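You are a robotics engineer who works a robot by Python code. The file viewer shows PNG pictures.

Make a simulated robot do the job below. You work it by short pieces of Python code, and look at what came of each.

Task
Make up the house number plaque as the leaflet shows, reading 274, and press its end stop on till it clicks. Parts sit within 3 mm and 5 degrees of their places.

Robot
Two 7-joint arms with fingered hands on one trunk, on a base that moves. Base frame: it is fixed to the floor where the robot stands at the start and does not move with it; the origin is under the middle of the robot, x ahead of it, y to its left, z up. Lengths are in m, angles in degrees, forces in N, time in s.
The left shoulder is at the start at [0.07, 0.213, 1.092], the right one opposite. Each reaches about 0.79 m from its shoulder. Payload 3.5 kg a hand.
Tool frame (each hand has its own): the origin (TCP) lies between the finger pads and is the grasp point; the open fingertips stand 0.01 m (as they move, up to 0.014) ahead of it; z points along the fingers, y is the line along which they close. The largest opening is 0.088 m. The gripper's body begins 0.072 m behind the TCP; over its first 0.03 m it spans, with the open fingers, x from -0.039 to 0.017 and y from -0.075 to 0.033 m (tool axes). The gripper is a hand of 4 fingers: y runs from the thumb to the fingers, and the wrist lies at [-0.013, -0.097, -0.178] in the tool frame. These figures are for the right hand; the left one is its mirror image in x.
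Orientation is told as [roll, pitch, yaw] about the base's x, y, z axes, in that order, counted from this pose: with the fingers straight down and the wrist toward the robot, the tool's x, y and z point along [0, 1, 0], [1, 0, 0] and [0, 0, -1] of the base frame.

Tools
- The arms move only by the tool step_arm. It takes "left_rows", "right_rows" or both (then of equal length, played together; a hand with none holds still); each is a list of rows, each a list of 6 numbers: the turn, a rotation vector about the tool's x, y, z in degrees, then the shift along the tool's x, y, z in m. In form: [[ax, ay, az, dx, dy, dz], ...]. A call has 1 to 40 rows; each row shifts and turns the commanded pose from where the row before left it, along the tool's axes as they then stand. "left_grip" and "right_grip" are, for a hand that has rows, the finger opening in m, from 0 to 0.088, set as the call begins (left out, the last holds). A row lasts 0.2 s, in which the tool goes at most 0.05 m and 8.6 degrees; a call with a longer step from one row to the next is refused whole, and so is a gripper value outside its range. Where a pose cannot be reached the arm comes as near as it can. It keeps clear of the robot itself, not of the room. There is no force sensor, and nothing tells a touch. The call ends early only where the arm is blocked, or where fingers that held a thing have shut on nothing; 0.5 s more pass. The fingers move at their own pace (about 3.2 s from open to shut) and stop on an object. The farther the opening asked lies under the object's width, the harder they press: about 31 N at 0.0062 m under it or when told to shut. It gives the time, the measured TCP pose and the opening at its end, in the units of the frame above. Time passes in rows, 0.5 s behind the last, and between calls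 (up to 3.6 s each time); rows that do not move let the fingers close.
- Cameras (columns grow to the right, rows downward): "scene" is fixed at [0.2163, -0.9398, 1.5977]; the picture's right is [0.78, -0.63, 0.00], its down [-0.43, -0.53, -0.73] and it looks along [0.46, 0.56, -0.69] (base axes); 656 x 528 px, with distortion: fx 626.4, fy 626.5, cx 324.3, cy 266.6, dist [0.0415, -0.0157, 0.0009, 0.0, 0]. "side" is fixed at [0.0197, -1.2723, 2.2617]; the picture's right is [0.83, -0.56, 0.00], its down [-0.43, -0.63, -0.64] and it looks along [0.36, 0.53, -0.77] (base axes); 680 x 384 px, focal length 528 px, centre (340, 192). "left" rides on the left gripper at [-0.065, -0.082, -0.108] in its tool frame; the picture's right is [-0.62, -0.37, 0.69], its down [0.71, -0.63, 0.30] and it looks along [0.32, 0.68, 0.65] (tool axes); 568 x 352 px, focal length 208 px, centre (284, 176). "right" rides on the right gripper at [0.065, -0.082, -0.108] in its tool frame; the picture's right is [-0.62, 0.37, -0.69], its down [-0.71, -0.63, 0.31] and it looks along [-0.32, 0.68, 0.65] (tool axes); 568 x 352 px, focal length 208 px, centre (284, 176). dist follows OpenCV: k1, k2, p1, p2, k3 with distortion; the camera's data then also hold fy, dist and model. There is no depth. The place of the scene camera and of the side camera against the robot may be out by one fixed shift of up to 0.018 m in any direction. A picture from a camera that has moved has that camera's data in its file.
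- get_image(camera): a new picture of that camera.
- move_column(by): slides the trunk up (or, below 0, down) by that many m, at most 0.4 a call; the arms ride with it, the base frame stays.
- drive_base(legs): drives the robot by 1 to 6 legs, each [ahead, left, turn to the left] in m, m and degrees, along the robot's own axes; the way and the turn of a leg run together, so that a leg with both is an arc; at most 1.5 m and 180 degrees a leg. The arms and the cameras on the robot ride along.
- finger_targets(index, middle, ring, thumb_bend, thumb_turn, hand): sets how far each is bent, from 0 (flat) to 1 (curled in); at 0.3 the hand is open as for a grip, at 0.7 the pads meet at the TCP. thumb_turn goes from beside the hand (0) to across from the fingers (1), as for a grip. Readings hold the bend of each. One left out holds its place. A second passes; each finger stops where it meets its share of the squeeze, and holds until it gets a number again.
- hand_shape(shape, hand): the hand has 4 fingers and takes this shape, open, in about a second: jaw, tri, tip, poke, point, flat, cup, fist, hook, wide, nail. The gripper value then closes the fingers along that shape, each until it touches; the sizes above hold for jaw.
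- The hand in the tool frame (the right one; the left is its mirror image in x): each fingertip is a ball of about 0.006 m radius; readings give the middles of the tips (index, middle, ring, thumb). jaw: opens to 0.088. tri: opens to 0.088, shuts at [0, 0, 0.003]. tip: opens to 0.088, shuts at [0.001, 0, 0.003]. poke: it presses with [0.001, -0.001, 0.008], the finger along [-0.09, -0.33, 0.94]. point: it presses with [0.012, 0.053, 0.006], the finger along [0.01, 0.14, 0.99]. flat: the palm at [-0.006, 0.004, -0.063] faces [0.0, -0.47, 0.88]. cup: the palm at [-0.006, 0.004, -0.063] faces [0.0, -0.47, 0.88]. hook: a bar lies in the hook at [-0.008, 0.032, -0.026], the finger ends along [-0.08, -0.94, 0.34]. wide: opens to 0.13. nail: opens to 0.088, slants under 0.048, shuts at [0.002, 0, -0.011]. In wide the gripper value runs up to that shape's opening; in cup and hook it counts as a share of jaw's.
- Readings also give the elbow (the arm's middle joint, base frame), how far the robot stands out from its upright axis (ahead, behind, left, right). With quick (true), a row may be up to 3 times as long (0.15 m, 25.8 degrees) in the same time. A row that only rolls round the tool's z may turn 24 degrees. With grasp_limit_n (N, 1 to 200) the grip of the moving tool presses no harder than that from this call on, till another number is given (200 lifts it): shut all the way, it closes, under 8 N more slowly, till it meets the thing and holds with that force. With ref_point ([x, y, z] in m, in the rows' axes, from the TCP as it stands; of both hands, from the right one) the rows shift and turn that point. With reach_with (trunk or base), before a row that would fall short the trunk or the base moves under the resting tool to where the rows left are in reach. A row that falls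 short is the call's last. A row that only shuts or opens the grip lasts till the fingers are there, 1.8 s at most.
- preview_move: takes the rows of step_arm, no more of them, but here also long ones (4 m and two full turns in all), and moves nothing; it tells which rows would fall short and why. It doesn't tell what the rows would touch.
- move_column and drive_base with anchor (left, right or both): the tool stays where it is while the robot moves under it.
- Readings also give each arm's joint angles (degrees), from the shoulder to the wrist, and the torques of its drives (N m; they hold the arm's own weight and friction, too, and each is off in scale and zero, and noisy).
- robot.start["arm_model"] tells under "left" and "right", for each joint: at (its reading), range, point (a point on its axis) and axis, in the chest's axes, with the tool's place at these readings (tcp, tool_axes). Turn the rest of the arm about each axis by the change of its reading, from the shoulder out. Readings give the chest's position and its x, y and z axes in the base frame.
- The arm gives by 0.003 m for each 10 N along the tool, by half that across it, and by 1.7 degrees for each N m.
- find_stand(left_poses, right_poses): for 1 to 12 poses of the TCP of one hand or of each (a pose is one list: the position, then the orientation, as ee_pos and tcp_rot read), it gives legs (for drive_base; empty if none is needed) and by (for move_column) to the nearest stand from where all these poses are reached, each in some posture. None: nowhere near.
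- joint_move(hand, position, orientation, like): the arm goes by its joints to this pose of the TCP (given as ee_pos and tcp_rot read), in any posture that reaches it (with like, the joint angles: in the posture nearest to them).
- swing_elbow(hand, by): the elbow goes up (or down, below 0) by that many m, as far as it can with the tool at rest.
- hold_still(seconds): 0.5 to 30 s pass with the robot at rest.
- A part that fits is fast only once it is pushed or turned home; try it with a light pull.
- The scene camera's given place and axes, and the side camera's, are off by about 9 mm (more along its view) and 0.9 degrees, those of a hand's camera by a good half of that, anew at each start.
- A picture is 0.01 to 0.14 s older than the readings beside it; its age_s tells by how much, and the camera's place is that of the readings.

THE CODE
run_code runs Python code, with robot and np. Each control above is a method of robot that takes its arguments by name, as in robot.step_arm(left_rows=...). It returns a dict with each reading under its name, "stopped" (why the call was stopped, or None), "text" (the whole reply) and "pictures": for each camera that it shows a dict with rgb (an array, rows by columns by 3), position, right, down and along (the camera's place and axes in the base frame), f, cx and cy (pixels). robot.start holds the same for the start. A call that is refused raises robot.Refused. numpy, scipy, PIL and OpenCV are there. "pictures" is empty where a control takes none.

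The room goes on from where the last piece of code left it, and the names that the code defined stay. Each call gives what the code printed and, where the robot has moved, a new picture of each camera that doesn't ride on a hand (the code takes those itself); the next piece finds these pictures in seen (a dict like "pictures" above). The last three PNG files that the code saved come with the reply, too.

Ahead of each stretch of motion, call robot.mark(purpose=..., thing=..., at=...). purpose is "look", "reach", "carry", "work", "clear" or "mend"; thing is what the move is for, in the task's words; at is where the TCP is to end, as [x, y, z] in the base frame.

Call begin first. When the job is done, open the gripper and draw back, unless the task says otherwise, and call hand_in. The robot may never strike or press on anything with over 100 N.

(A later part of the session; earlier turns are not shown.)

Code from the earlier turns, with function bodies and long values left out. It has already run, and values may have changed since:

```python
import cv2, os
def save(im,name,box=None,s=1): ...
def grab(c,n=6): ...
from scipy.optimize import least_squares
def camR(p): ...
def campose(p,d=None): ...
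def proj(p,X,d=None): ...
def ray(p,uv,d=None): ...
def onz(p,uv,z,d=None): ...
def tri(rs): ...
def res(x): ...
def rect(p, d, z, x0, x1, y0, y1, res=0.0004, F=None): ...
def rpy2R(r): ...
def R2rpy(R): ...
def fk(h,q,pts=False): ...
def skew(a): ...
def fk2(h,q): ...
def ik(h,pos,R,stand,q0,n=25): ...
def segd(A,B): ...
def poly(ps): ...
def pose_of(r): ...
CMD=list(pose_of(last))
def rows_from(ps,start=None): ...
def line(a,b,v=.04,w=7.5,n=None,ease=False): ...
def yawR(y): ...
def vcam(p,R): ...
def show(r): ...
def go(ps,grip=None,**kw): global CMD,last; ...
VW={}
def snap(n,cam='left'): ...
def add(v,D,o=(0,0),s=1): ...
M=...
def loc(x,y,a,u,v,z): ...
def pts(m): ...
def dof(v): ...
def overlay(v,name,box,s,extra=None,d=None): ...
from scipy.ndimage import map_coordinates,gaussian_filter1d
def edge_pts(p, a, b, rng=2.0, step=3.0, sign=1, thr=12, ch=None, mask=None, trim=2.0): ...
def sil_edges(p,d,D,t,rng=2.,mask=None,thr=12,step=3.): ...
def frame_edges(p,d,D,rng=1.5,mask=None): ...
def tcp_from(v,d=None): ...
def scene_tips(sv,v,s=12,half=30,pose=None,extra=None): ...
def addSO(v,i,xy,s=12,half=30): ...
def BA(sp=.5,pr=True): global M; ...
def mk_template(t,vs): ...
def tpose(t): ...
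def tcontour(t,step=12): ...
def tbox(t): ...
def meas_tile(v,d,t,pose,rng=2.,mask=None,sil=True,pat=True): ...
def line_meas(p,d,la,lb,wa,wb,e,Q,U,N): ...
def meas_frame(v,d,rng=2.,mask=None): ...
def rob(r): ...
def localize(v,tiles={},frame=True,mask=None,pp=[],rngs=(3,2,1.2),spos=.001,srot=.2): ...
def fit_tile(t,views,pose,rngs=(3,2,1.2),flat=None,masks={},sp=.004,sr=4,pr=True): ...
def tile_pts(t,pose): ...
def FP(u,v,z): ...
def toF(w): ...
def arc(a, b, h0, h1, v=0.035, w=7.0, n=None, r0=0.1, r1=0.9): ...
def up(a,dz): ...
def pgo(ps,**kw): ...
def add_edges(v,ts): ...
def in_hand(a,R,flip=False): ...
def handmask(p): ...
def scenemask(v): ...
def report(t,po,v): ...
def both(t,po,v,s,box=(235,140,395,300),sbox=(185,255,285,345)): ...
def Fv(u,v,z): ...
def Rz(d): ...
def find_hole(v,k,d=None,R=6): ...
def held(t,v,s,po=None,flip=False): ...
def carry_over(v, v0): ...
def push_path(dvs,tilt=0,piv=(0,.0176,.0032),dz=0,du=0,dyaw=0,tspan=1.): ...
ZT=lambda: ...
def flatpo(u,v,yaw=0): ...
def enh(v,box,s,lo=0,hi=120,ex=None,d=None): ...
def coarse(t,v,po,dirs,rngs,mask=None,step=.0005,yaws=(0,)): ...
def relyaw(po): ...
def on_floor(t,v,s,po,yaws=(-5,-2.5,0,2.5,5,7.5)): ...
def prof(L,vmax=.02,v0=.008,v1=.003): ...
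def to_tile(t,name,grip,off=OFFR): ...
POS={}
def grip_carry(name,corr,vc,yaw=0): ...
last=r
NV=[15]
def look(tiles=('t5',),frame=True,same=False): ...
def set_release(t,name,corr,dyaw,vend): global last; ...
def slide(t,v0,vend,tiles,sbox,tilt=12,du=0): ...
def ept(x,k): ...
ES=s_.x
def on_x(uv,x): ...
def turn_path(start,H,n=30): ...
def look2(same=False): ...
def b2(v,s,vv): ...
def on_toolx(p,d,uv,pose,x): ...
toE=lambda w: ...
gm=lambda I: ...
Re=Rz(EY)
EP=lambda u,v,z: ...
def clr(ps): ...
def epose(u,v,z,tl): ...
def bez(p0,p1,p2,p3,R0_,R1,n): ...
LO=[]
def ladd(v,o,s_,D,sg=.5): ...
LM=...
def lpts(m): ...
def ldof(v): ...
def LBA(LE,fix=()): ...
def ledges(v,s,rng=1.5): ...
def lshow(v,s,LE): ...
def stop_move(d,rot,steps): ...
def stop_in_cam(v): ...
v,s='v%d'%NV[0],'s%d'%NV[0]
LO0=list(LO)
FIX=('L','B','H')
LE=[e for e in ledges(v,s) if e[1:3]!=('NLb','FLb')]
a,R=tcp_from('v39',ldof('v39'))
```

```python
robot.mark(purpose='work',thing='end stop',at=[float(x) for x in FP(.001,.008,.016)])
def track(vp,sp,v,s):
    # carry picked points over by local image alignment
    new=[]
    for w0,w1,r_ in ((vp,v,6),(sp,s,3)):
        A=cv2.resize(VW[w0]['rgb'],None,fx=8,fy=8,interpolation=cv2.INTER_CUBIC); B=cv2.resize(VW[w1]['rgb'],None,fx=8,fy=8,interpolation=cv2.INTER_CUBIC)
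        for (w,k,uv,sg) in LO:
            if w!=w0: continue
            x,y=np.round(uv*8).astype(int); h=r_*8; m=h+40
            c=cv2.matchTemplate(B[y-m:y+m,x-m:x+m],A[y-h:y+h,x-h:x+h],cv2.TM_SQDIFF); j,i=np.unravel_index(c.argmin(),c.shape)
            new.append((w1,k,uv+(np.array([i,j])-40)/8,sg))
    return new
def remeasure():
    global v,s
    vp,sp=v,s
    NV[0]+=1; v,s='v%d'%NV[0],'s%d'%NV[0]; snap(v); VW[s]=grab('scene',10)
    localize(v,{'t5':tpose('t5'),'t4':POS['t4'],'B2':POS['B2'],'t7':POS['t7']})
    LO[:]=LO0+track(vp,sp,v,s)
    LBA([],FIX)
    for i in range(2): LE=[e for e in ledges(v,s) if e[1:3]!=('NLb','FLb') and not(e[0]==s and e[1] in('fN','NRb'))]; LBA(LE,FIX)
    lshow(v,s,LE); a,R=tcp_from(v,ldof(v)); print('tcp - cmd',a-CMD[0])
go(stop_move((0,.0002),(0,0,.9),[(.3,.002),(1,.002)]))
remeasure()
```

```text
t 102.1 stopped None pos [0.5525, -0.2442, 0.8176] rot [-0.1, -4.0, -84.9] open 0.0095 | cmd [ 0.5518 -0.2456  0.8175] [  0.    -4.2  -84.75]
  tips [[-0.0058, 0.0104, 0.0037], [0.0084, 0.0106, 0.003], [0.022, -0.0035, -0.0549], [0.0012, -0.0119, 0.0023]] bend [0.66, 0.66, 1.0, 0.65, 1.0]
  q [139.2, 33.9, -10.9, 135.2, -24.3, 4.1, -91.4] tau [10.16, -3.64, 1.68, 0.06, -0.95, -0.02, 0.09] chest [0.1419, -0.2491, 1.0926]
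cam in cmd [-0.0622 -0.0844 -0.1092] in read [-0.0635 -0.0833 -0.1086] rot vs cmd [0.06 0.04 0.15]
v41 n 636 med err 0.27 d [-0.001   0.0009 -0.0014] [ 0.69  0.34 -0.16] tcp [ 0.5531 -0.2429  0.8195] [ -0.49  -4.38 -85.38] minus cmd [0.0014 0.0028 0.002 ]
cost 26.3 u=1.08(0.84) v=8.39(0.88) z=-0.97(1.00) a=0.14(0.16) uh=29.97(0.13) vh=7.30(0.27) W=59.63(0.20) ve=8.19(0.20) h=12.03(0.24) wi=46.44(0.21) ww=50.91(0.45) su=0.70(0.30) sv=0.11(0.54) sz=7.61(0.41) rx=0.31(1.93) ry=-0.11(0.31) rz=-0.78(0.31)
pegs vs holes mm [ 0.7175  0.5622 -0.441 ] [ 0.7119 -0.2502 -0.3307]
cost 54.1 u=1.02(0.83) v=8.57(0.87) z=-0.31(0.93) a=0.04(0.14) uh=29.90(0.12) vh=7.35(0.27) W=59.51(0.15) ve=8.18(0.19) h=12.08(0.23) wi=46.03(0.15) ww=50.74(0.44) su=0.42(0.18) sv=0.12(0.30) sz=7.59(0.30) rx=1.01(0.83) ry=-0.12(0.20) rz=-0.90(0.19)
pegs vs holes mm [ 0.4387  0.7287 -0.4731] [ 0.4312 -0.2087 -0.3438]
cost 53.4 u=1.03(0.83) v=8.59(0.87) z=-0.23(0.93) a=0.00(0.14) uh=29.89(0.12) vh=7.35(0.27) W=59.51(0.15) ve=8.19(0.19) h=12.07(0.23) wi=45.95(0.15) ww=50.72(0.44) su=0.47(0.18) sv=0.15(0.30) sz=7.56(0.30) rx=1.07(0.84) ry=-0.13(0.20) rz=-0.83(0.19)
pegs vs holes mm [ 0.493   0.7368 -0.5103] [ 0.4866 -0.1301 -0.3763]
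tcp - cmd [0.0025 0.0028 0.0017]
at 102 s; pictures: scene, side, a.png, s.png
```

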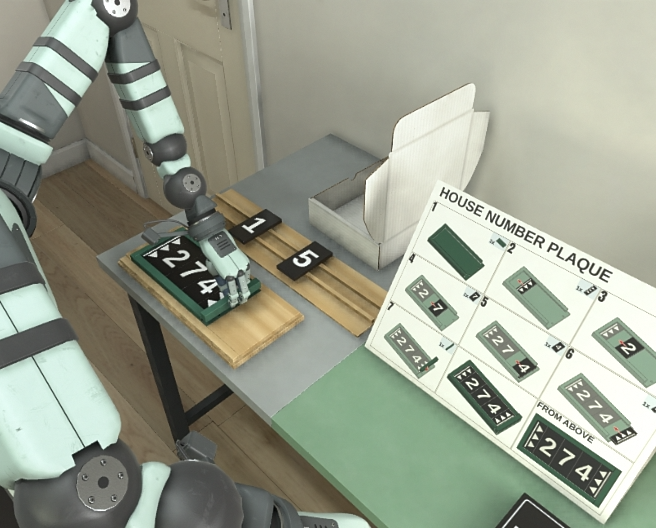

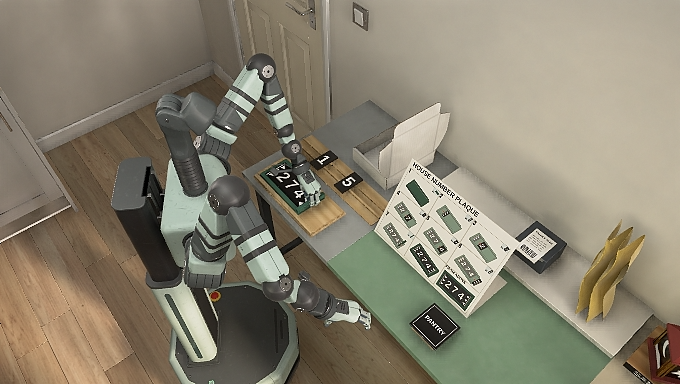

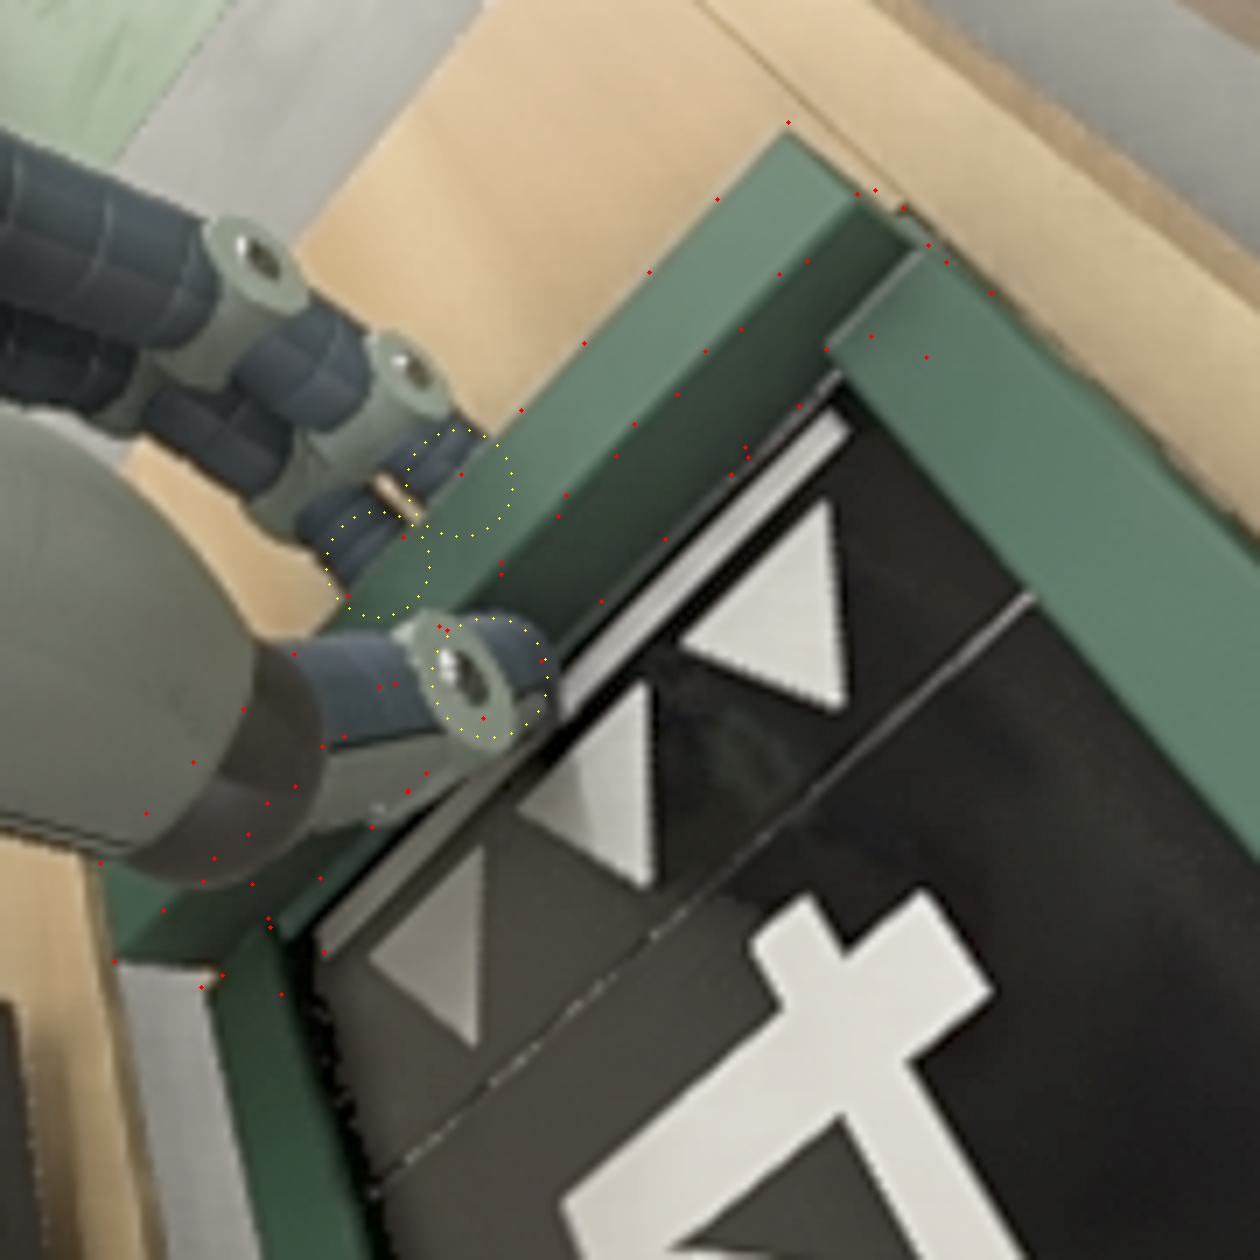

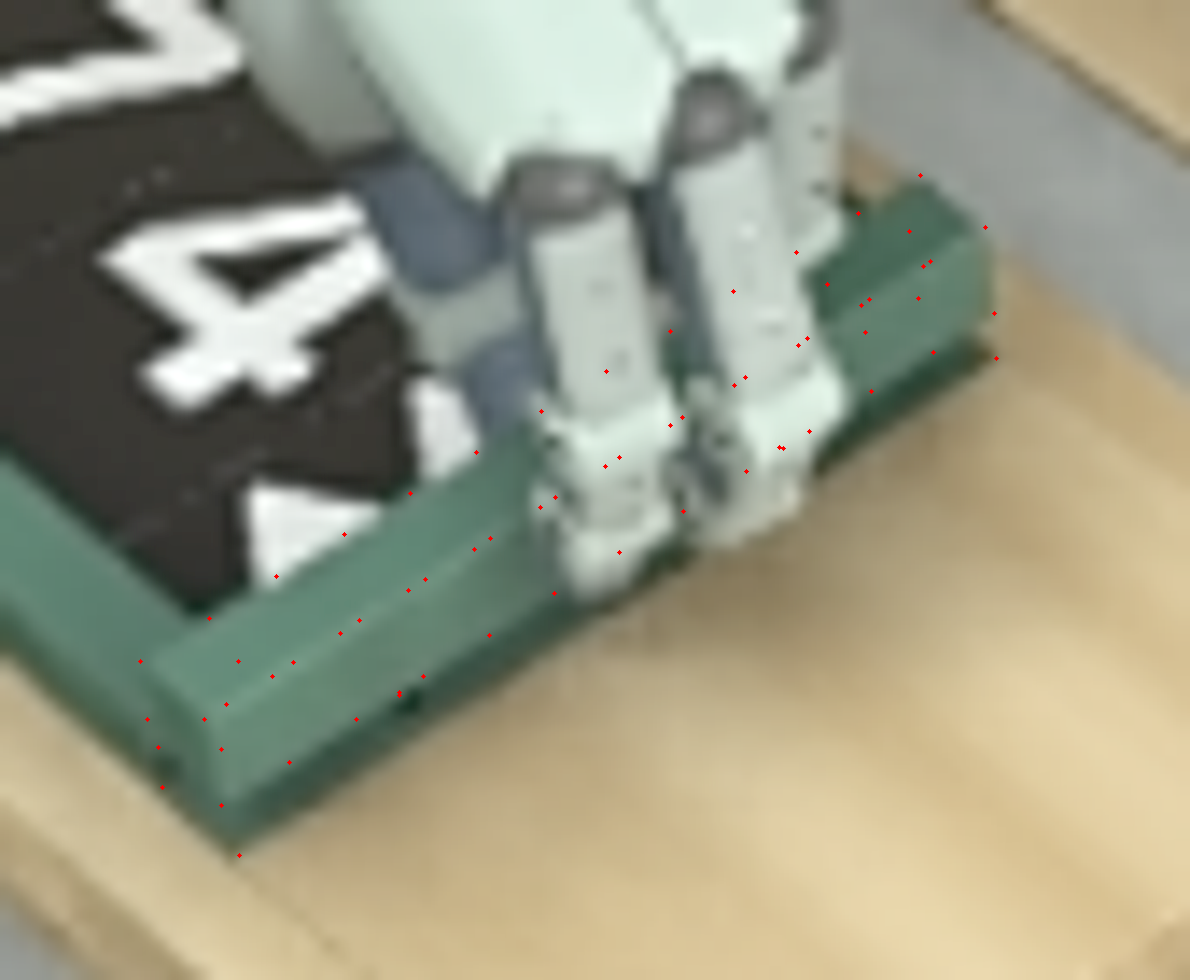

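```python
def shift(w0,w1,poly_,o=(190,265),s_=14,init=(0,0)):
    A=VW[w0]['rgb'].astype(float); B=VW[w1]['rgb'].astype(float)
    m=np.zeros((A.shape[0]*3,A.shape[1]*3),np.uint8); cv2.fillPoly(m,[np.int32((np.array(poly_)/s_+o)*3)],1); y,x=np.nonzero(m); x=(x+.5)/3-.5;y=(y+.5)/3-.5
    x0,y0=int(x.min())-8,int(y.min())-8; A=A[y0:int(y.max())+9,x0:int(x.max())+9];B=B[y0:int(y.max())+9,x0:int(x.max())+9]; x=x-x0;y=y-y0
    g=lambda I,d:np.concatenate([map_coordinates(I[...,c],[y+d[1],x+d[0]],order=3) for c in range(3)])
    return least_squares(lambda d:g(B,d/2)-g(A,-d/2),np.array(init,float)+.01,diff_step=None,loss='soft_l1',f_scale=4).x
nearP=[(150,660),(330,545),(345,580),(345,725),(235,810),(185,740)]; farP=[(880,195),(925,150),(1015,215),(1015,310),(960,310),(900,270)]
J=np.array([(proj(VW['s1'],FP(*(np.array([0,.008,.02])+.001*e)),dof('s1'))-proj(VW['s1'],FP(0,.008,.02),dof('s1'))) for e in np.eye(3)]).T; print('px per mm\n',J)
for a_,b_,dz in (('s39','s40',-2.5),('s40','s41',0)):
    for nm,P_ in (('near',nearP),('far',farP)):
        d=shift(a_,b_,P_,init=J[:,2]*dz); print(a_,b_,nm,d,'uv mm',np.linalg.solve(J[:,:2],d-J[:,2]*dz))
save(np.vstack([np.hstack([enh(w,(310,178,346,210),18,0,110) for w in ws]) for ws in (('v38','v39'),('v40','v41'))]),'a.png')
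save(np.vstack([np.hstack([enh(w,(206,304,230,324),26,0,130) for w in ws]) for ws in (('s38','s39'),('s40','s41'))]),'b.png')
save(np.hstack([enh('v35',(326,207,350,231),26,0,130),enh('v6',(326,194,350,218),26,0,130)]),'c.png')
```

```text
px per mm
 [[ 0.4605 -0.3602 -0.0686]
 [-0.2957 -0.2919 -0.4082]]
s39 s40 near [-0.4474  0.9626] uv mm [-0.6635  0.8702]
s39 s40 far [0.093  1.4797] uv mm [-0.7817 -0.7813]
s40 s41 near [ 0.2153 -0.1476] uv mm [0.4815 0.018 ]
s40 s41 far [-0.0199 -0.4101] uv mm [0.5889 0.8082]
at 102 s; pictures: a.png, b.png, c.png
```

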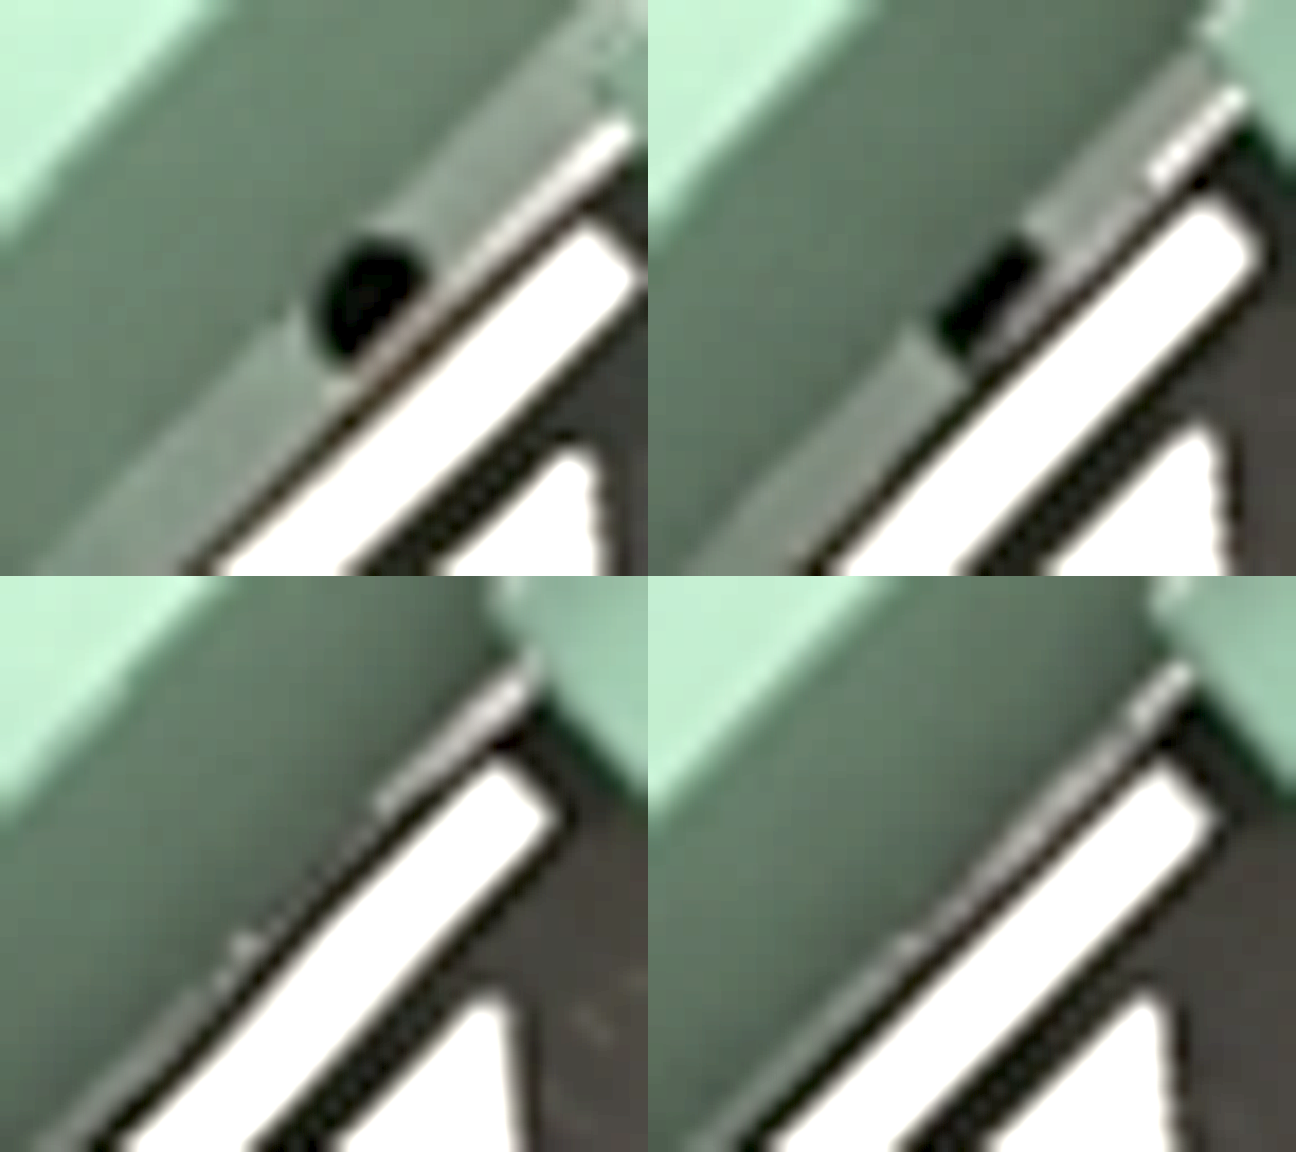

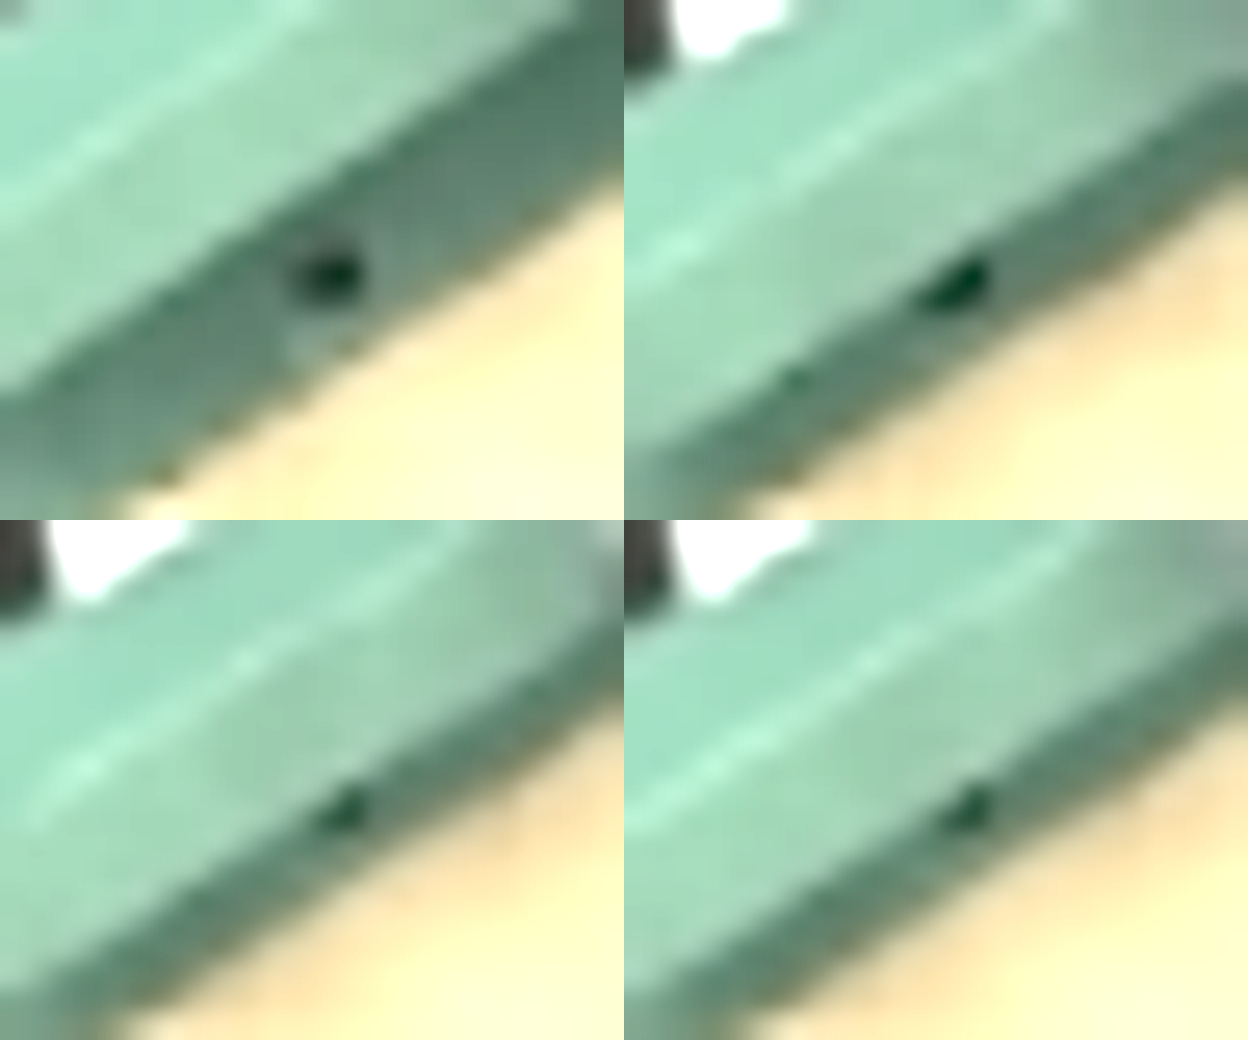

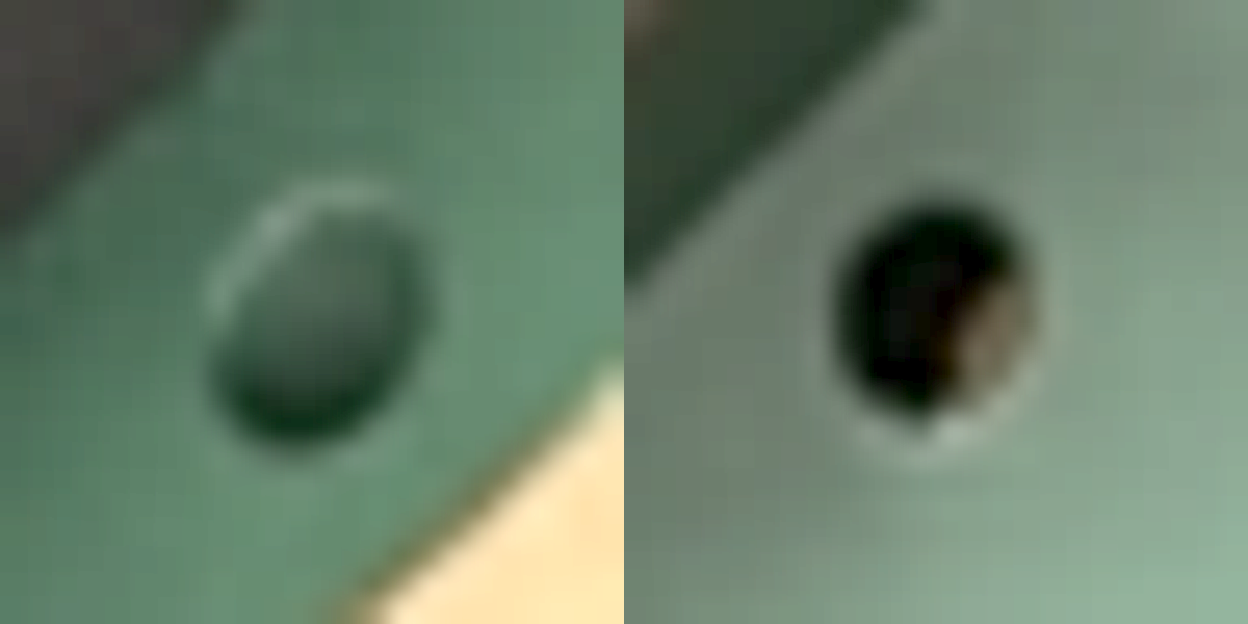

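```python
def height(w,o,s_,top,bot,ztop):
    X_=onz(VW[w],np.array(top)/s_+o,ztop,dof(w)); zs=np.arange(0,.02,.0001)
    e=np.linalg.norm(proj(VW[w],X_-zs[:,None]*[0,0,1],dof(w))-(np.array(bot)/s_+o),axis=1); return zs[e.argmin()],e.min()
print('apron',height('v18',(220,70),5,(735,157),(742,172),M['z0']),height('v28',(0,0),2.4,(1074,360),(1080,380),M['z0']),height('v4',(240,90),7,(826,57),(856,92),M['z0']),height('v3',(240,10),5,(748,520),(765,537),M['z0']))
# peg outline for several lengths in v28, v18
def pegring(L,r=.0025): return [ept(np.r_[ES[:3],0,0,ES[5]-.0007,0],'NLb')+Re@[-.03+r*np.cos(t),r*np.sin(t),-L] for t in np.arange(0,6.28,.4)]
ims=[]
for w in ('v18','v28'):
    c=proj(VW[w],pegring(.006)[0],dof(w)).astype(int); box=(c[0]-12,c[1]-13,c[0]+14,c[1]+11)
    ims.append(np.hstack([enh(w,box,18,0,160,pegring(L) if L else None) for L in (0,.006,.008)]))
save(np.vstack(ims),'a.png')
save(np.hstack([enh('v35',(330,165,372,200),17,0,150),enh('v35',(238,260,280,295),17,0,150)]),'b.png')
save(np.hstack([enh('v41',(325,155,365,195),17,0,170),enh('v41',(240,245,280,285),17,0,110)]),'c.png')
```

```text
apron (np.float64(0.0032), np.float64(0.7215697505054954)) (np.float64(0.010400000000000001), np.float64(1.1352898737504533)) (np.float64(0.0067), np.float64(0.10596089717375952)) (np.float64(0.0064), np.float64(0.8061787055638884))
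at 102 s; pictures: a.png, b.png, c.png
```

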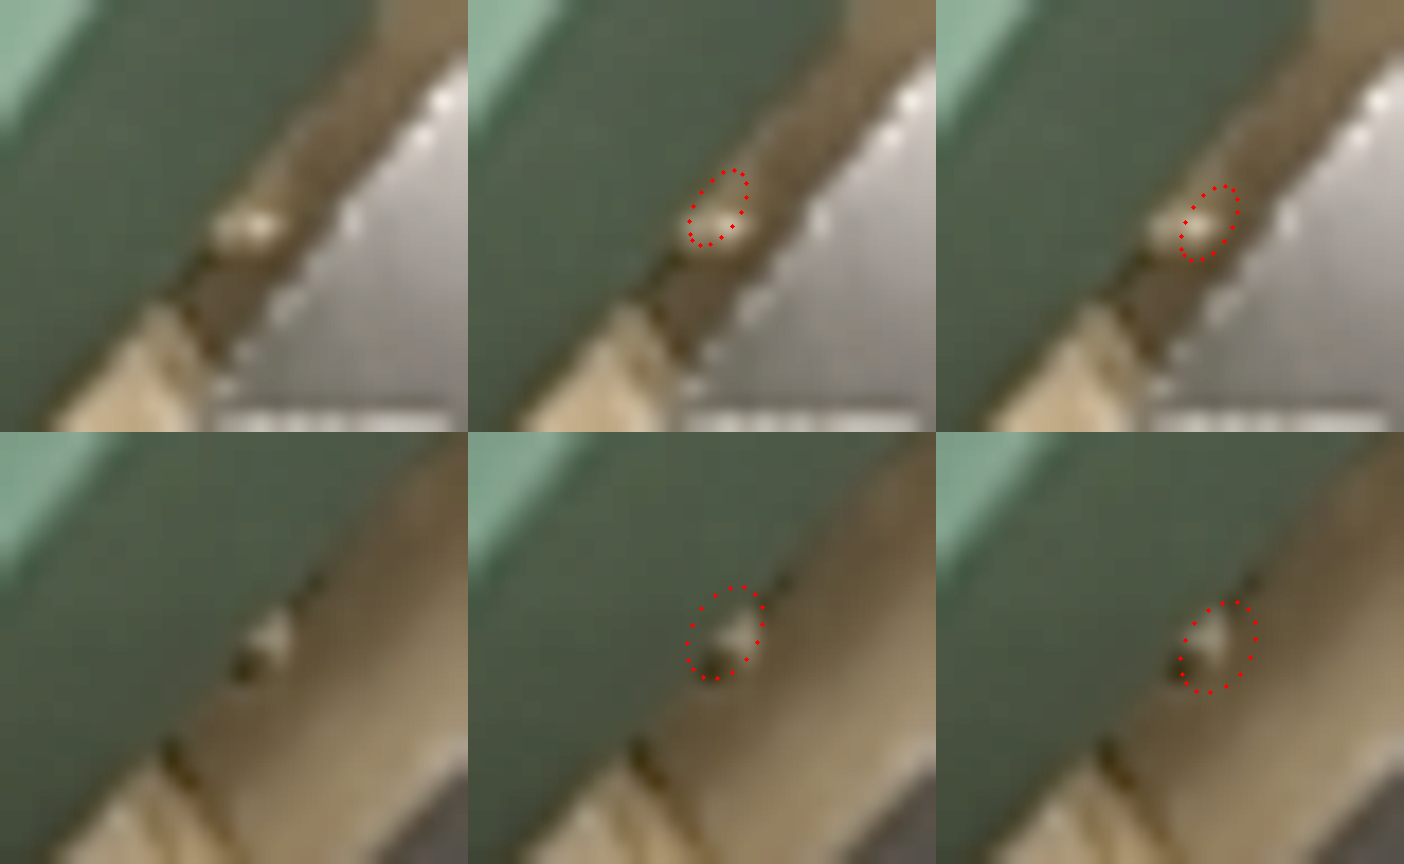

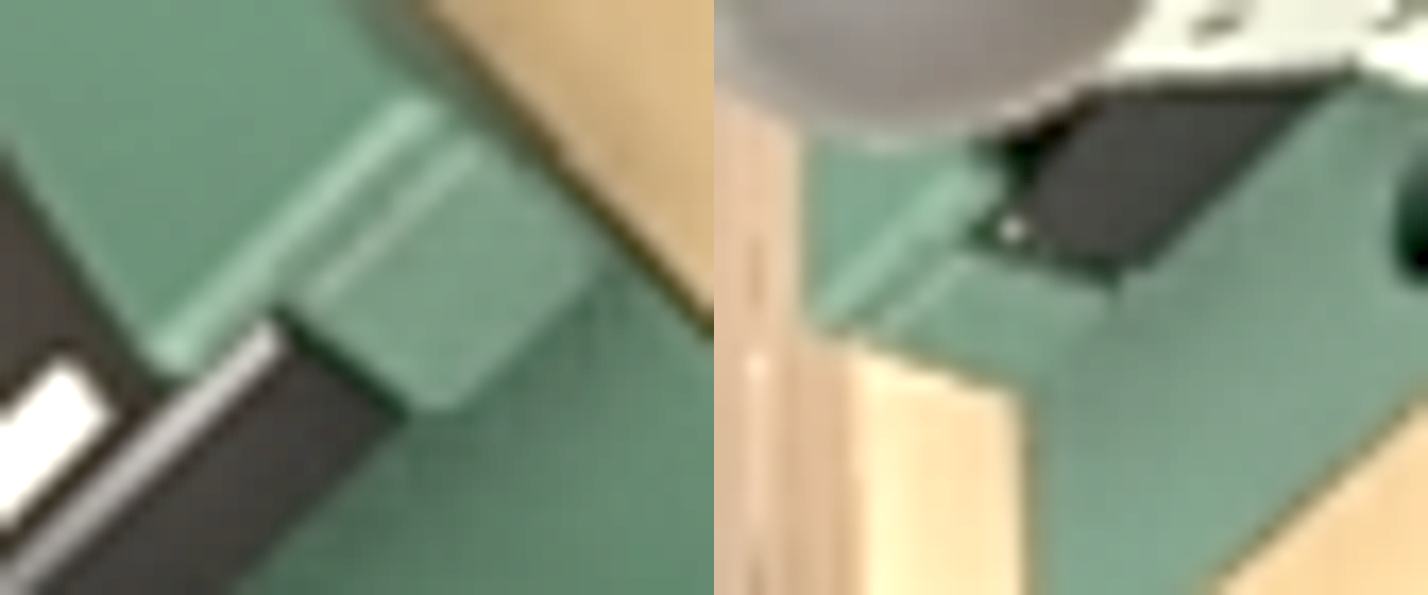

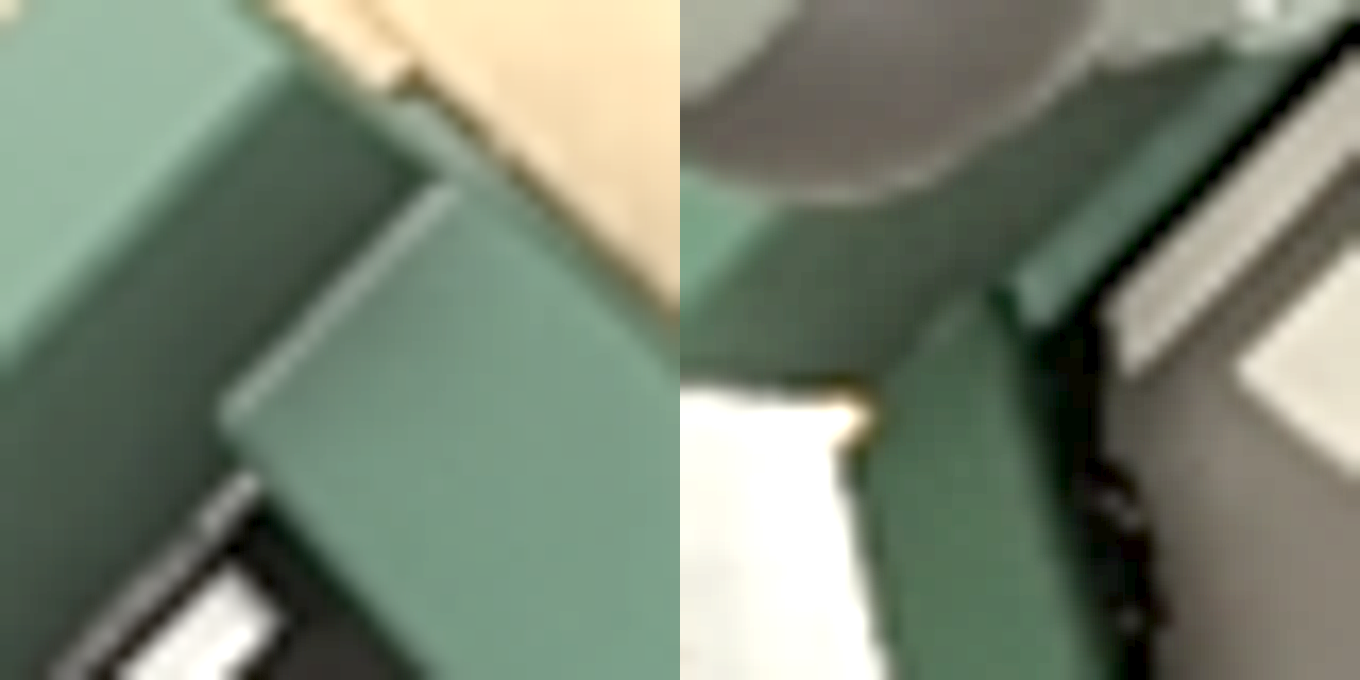

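```python
go(stop_move((-.0004,-.0001),(0,0,.9),[(1,.0004)]))
remeasure()
for nm,P_ in (('near',nearP),('far',farP)):
    d=shift('s41',s,P_); print(nm,d,'uv mm',np.linalg.solve(J[:,:2],d))
```

```text
t 102.6 stopped None pos [0.5518, -0.2444, 0.8178] rot [-0.2, -4.2, -83.9] open 0.0095 | cmd [ 0.5514 -0.2458  0.8179] [ -0.    -4.2  -83.85]
  tips [[-0.0058, 0.0104, 0.0037], [0.0084, 0.0106, 0.003], [0.022, -0.0035, -0.0549], [0.0012, -0.0119, 0.0023]] bend [0.66, 0.66, 1.0, 0.65, 1.0]
  q [139.3, 33.9, -10.9, 135.7, -24.3, 5.2, -90.7] tau [10.18, -3.61, 2.05, 0.13, -1.05, -0.02, 0.12] chest [0.1419, -0.2491, 1.0926]
cam in cmd [-0.0636 -0.0844 -0.1087] in read [-0.0646 -0.083  -0.1084] rot vs cmd [ 0.05 -0.03  0.02]
v42 n 644 med err 0.28 d [-0.002   0.0016 -0.0012] [ 0.7   0.29 -0.22] tcp [ 0.5526 -0.243   0.8197] [ -0.59  -4.44 -84.3 ] minus cmd [0.0012 0.0028 0.0018]
cost 28.1 u=1.06(0.84) v=8.42(0.88) z=-1.00(1.00) a=0.15(0.16) uh=29.98(0.13) vh=7.32(0.27) W=59.68(0.20) ve=8.21(0.20) h=12.04(0.24) wi=46.44(0.21) ww=50.94(0.45) su=0.22(0.30) sv=0.13(0.55) sz=7.73(0.42) rx=0.52(1.93) ry=-0.04(0.31) rz=0.06(0.31)
pegs vs holes mm [ 0.2244  0.17   -0.2863] [ 0.2243  0.2321 -0.2459]
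cost 48.6 u=1.06(0.83) v=8.58(0.87) z=-0.48(0.93) a=0.05(0.15) uh=29.92(0.12) vh=7.35(0.27) W=59.51(0.15) ve=8.18(0.19) h=12.06(0.23) wi=46.22(0.15) ww=50.78(0.44) su=-0.17(0.18) sv=0.11(0.30) sz=7.83(0.30) rx=0.98(0.83) ry=-0.20(0.20) rz=0.17(0.20)
pegs vs holes mm [-0.1432  0.16   -0.2738] [-0.1438  0.3425 -0.0687]
cost 52.0 u=1.07(0.83) v=8.65(0.87) z=-0.29(0.93) a=-0.00(0.14) uh=29.89(0.12) vh=7.37(0.27) W=59.52(0.15) ve=8.20(0.19) h=12.06(0.23) wi=45.96(0.15) ww=50.72(0.44) su=-0.20(0.18) sv=0.12(0.30) sz=7.79(0.30) rx=1.04(0.83) ry=-0.15(0.20) rz=0.23(0.19)
pegs vs holes mm [-0.1796  0.1436 -0.2918] [-0.1803  0.3806 -0.131 ]
tcp - cmd [0.0023 0.0029 0.0013]
near [-0.0202  0.3186] uv mm [-0.5007 -0.5841]
far [-0.5746 -0.1449] uv mm [-0.4796  0.982 ]
at 103 s; pictures: scene, side, a.png, s.png
```

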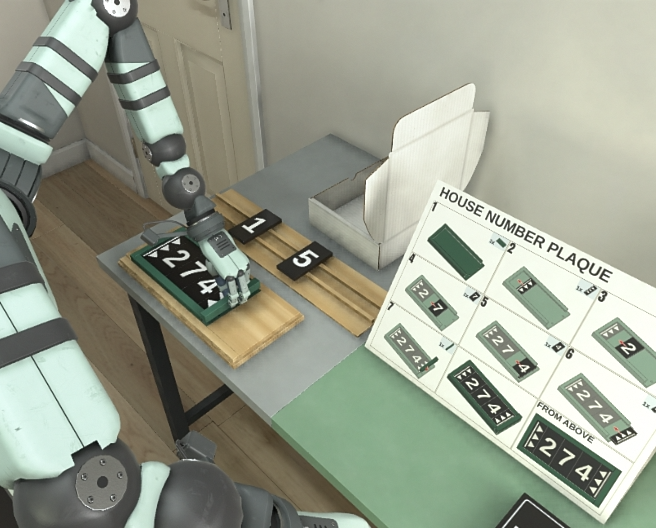

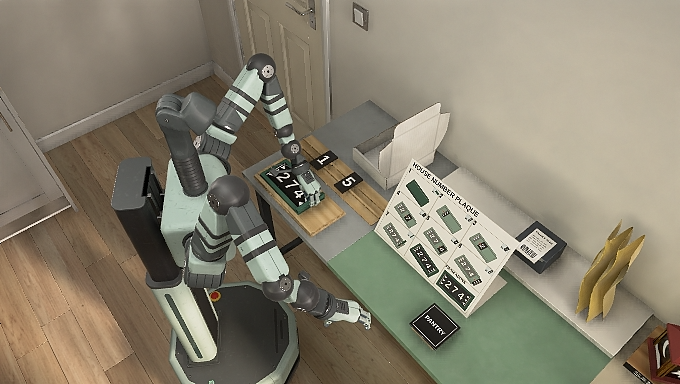

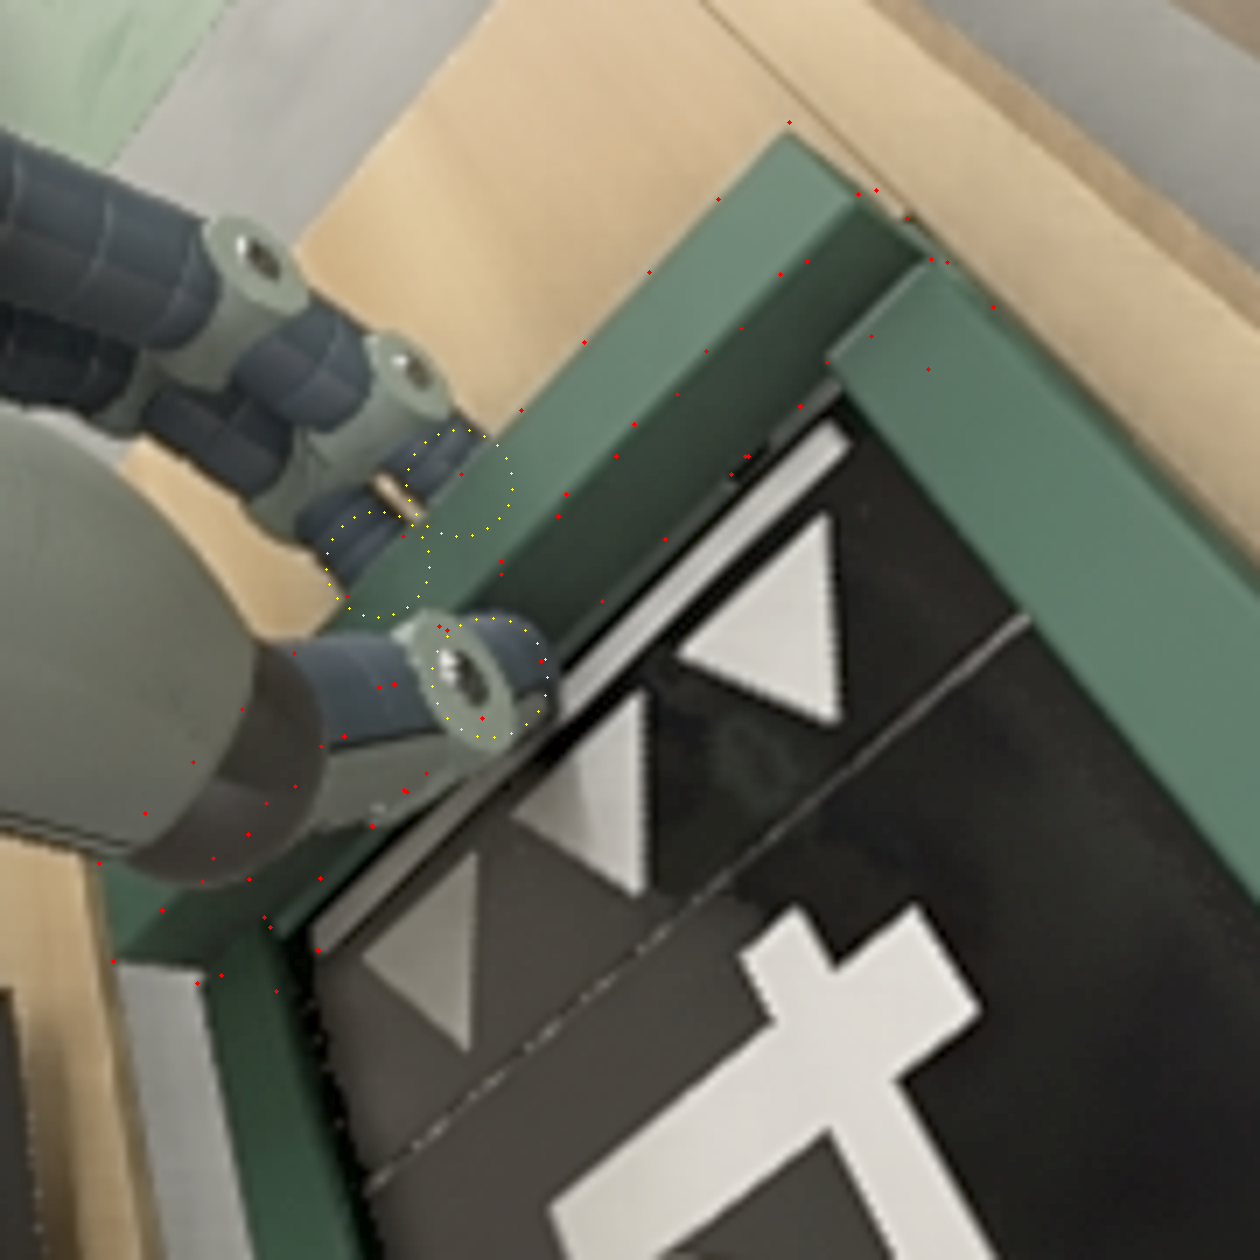

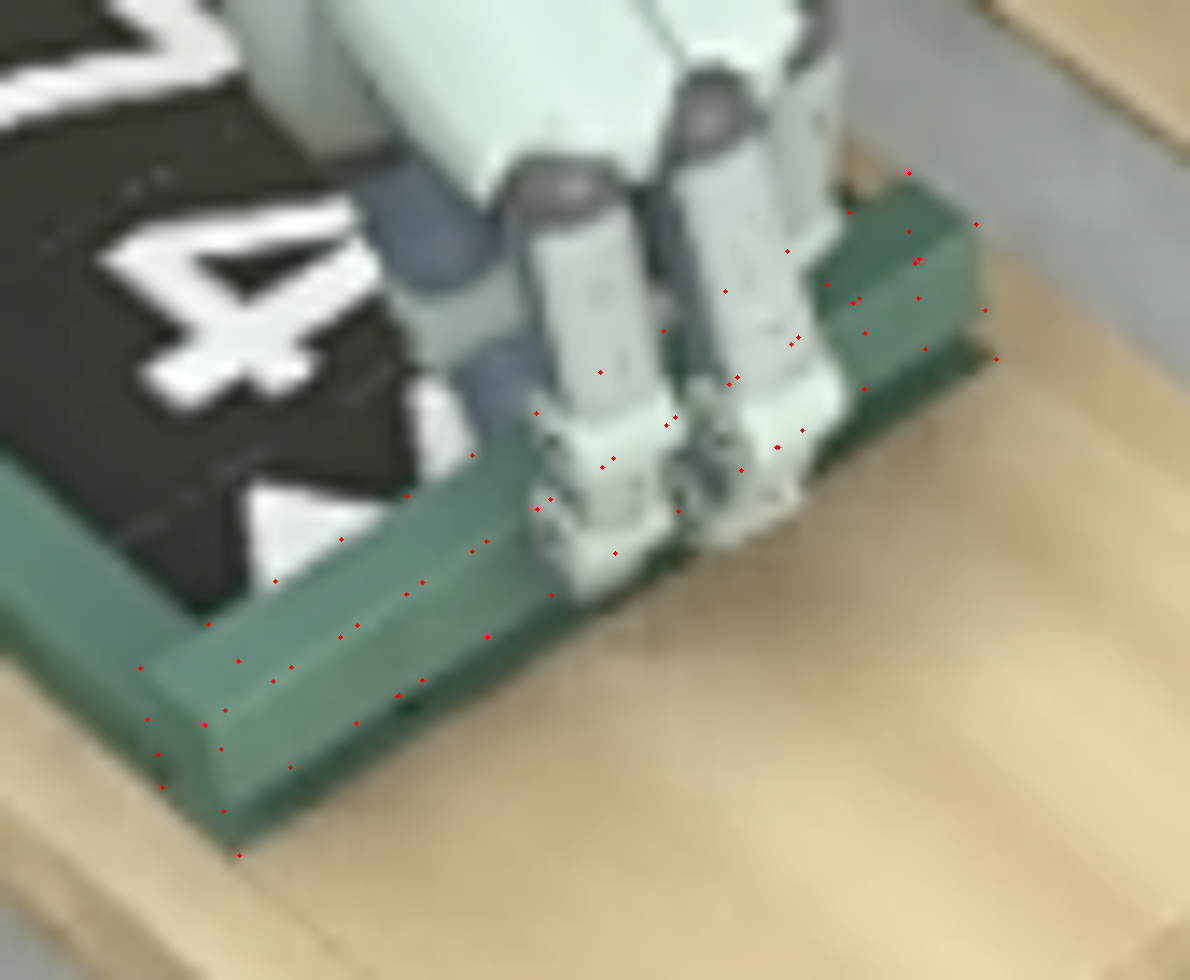

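```python
import inspect
print(CMD[0], R2rpy(CMD[1]))
print(last['text'] if 'text' in last else last.keys())
save(enh(VW['v42'],(220,130,400,310),7),'a.png') if False else None
```

```text
[ 0.5514 -0.2458  0.8179] [ -0.      -4.2    -83.8519]
time: 102.6
left_ee_pos: [0.5518, -0.2444, 0.8178]
left_tcp_rot: [-0.2, -4.2, -83.9]
left_opening: 0.0095
left_shape: tri
left_bend: [0.66, 0.66, 1.0, 0.65, 1.0]
left_fingertips: [[-0.0058, 0.0104, 0.0037], [0.0084, 0.0106, 0.003], [0.022, -0.0035, -0.0549], [0.0012, -0.0119, 0.0023]]
left_joint angles: [139.3, 33.9, -10.9, 135.7, -24.3, 5.2, -90.7]
left_joint torques: [10.18, -3.61, 2.05, 0.13, -1.05, -0.02, 0.12]
left_elbow: [0.5384, -0.0214, 1.2594]
right_ee_pos: [0.3454, -0.7719, 1.0219]
right_tcp_rot: [0.1, 0.1, -27.0]
right_opening: 0.0875
right_shape: jaw
right_bend: [0.3, 0.3, 0.3, 0.3, 0.97]
right_fingertips: [[0.0051, 0.0482, 0.0023], [-0.0087, 0.05, 0.003], [-0.0236, 0.05, -0.0005], [-0.0002, -0.0503, 0.001]]
right_joint angles: [161.7, -4.6, -53.1, 123.9, -44.6, -12.5, -22.7]
right_joint torques: [10.23, -5.05, -1.45, -2.95, -0.28, 0.41, 0.04]
right_elbow: [0.2056, -0.5186, 1.367]
left joints allow a turn about the tool's z of: [130.0, -20.0]
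trunk travel left (down, up): [-0.655, 0.185]
robot x, y, heading: [0.139, -0.2511, -27.0]
stands out: [0.484, 0.265, 0.454, 0.432]
chest position: [0.1419, -0.2491, 1.0926]
chest axes: [[0.891, -0.4539, -0.0025], [0.4539, 0.891, -0.0003], [0.0023, -0.0009, 1.0]]
at 103 s; pictures: none, as the robot has not moved
```

```python
print(LM)
save(enh('v42',(220,130,400,310),6),'a.png')
save(enh('s42',(190,265,275,335),12),'s.png')
```

```text
{'u': np.float64(0.0010745092974277291), 'v': np.float64(0.00864926083428308), 'z': np.float64(-0.00029404381354011165), 'a': np.float64(-6.40210090676013e-05), 'uh': np.float64(0.029892097969389218), 'vh': np.float64(0.007373146394214546), 'W': np.float64(0.059522934894704206), 've': np.float64(0.008200020028891015), 'h': np.float64(0.012060677411691803), 'wi': np.float64(0.045955980523248646), 'ww': np.float64(0.05072363773675614), 'su': np.float64(-0.00020087351480815123), 'sv': np.float64(0.00011672684628838412), 'sz': np.float64(0.0077872854617887875), 'rx': np.float64(0.018164234033607278), 'ry': np.float64(-0.0026894562823318808), 'rz': np.float64(0.003964297007192181), 'L': np.float64(0.05978119142762393), 'B': np.float64(0.006460620958628731), 'H': np.float64(0.01540074103805416)}
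at 103 s; pictures: a.png, s.png
```

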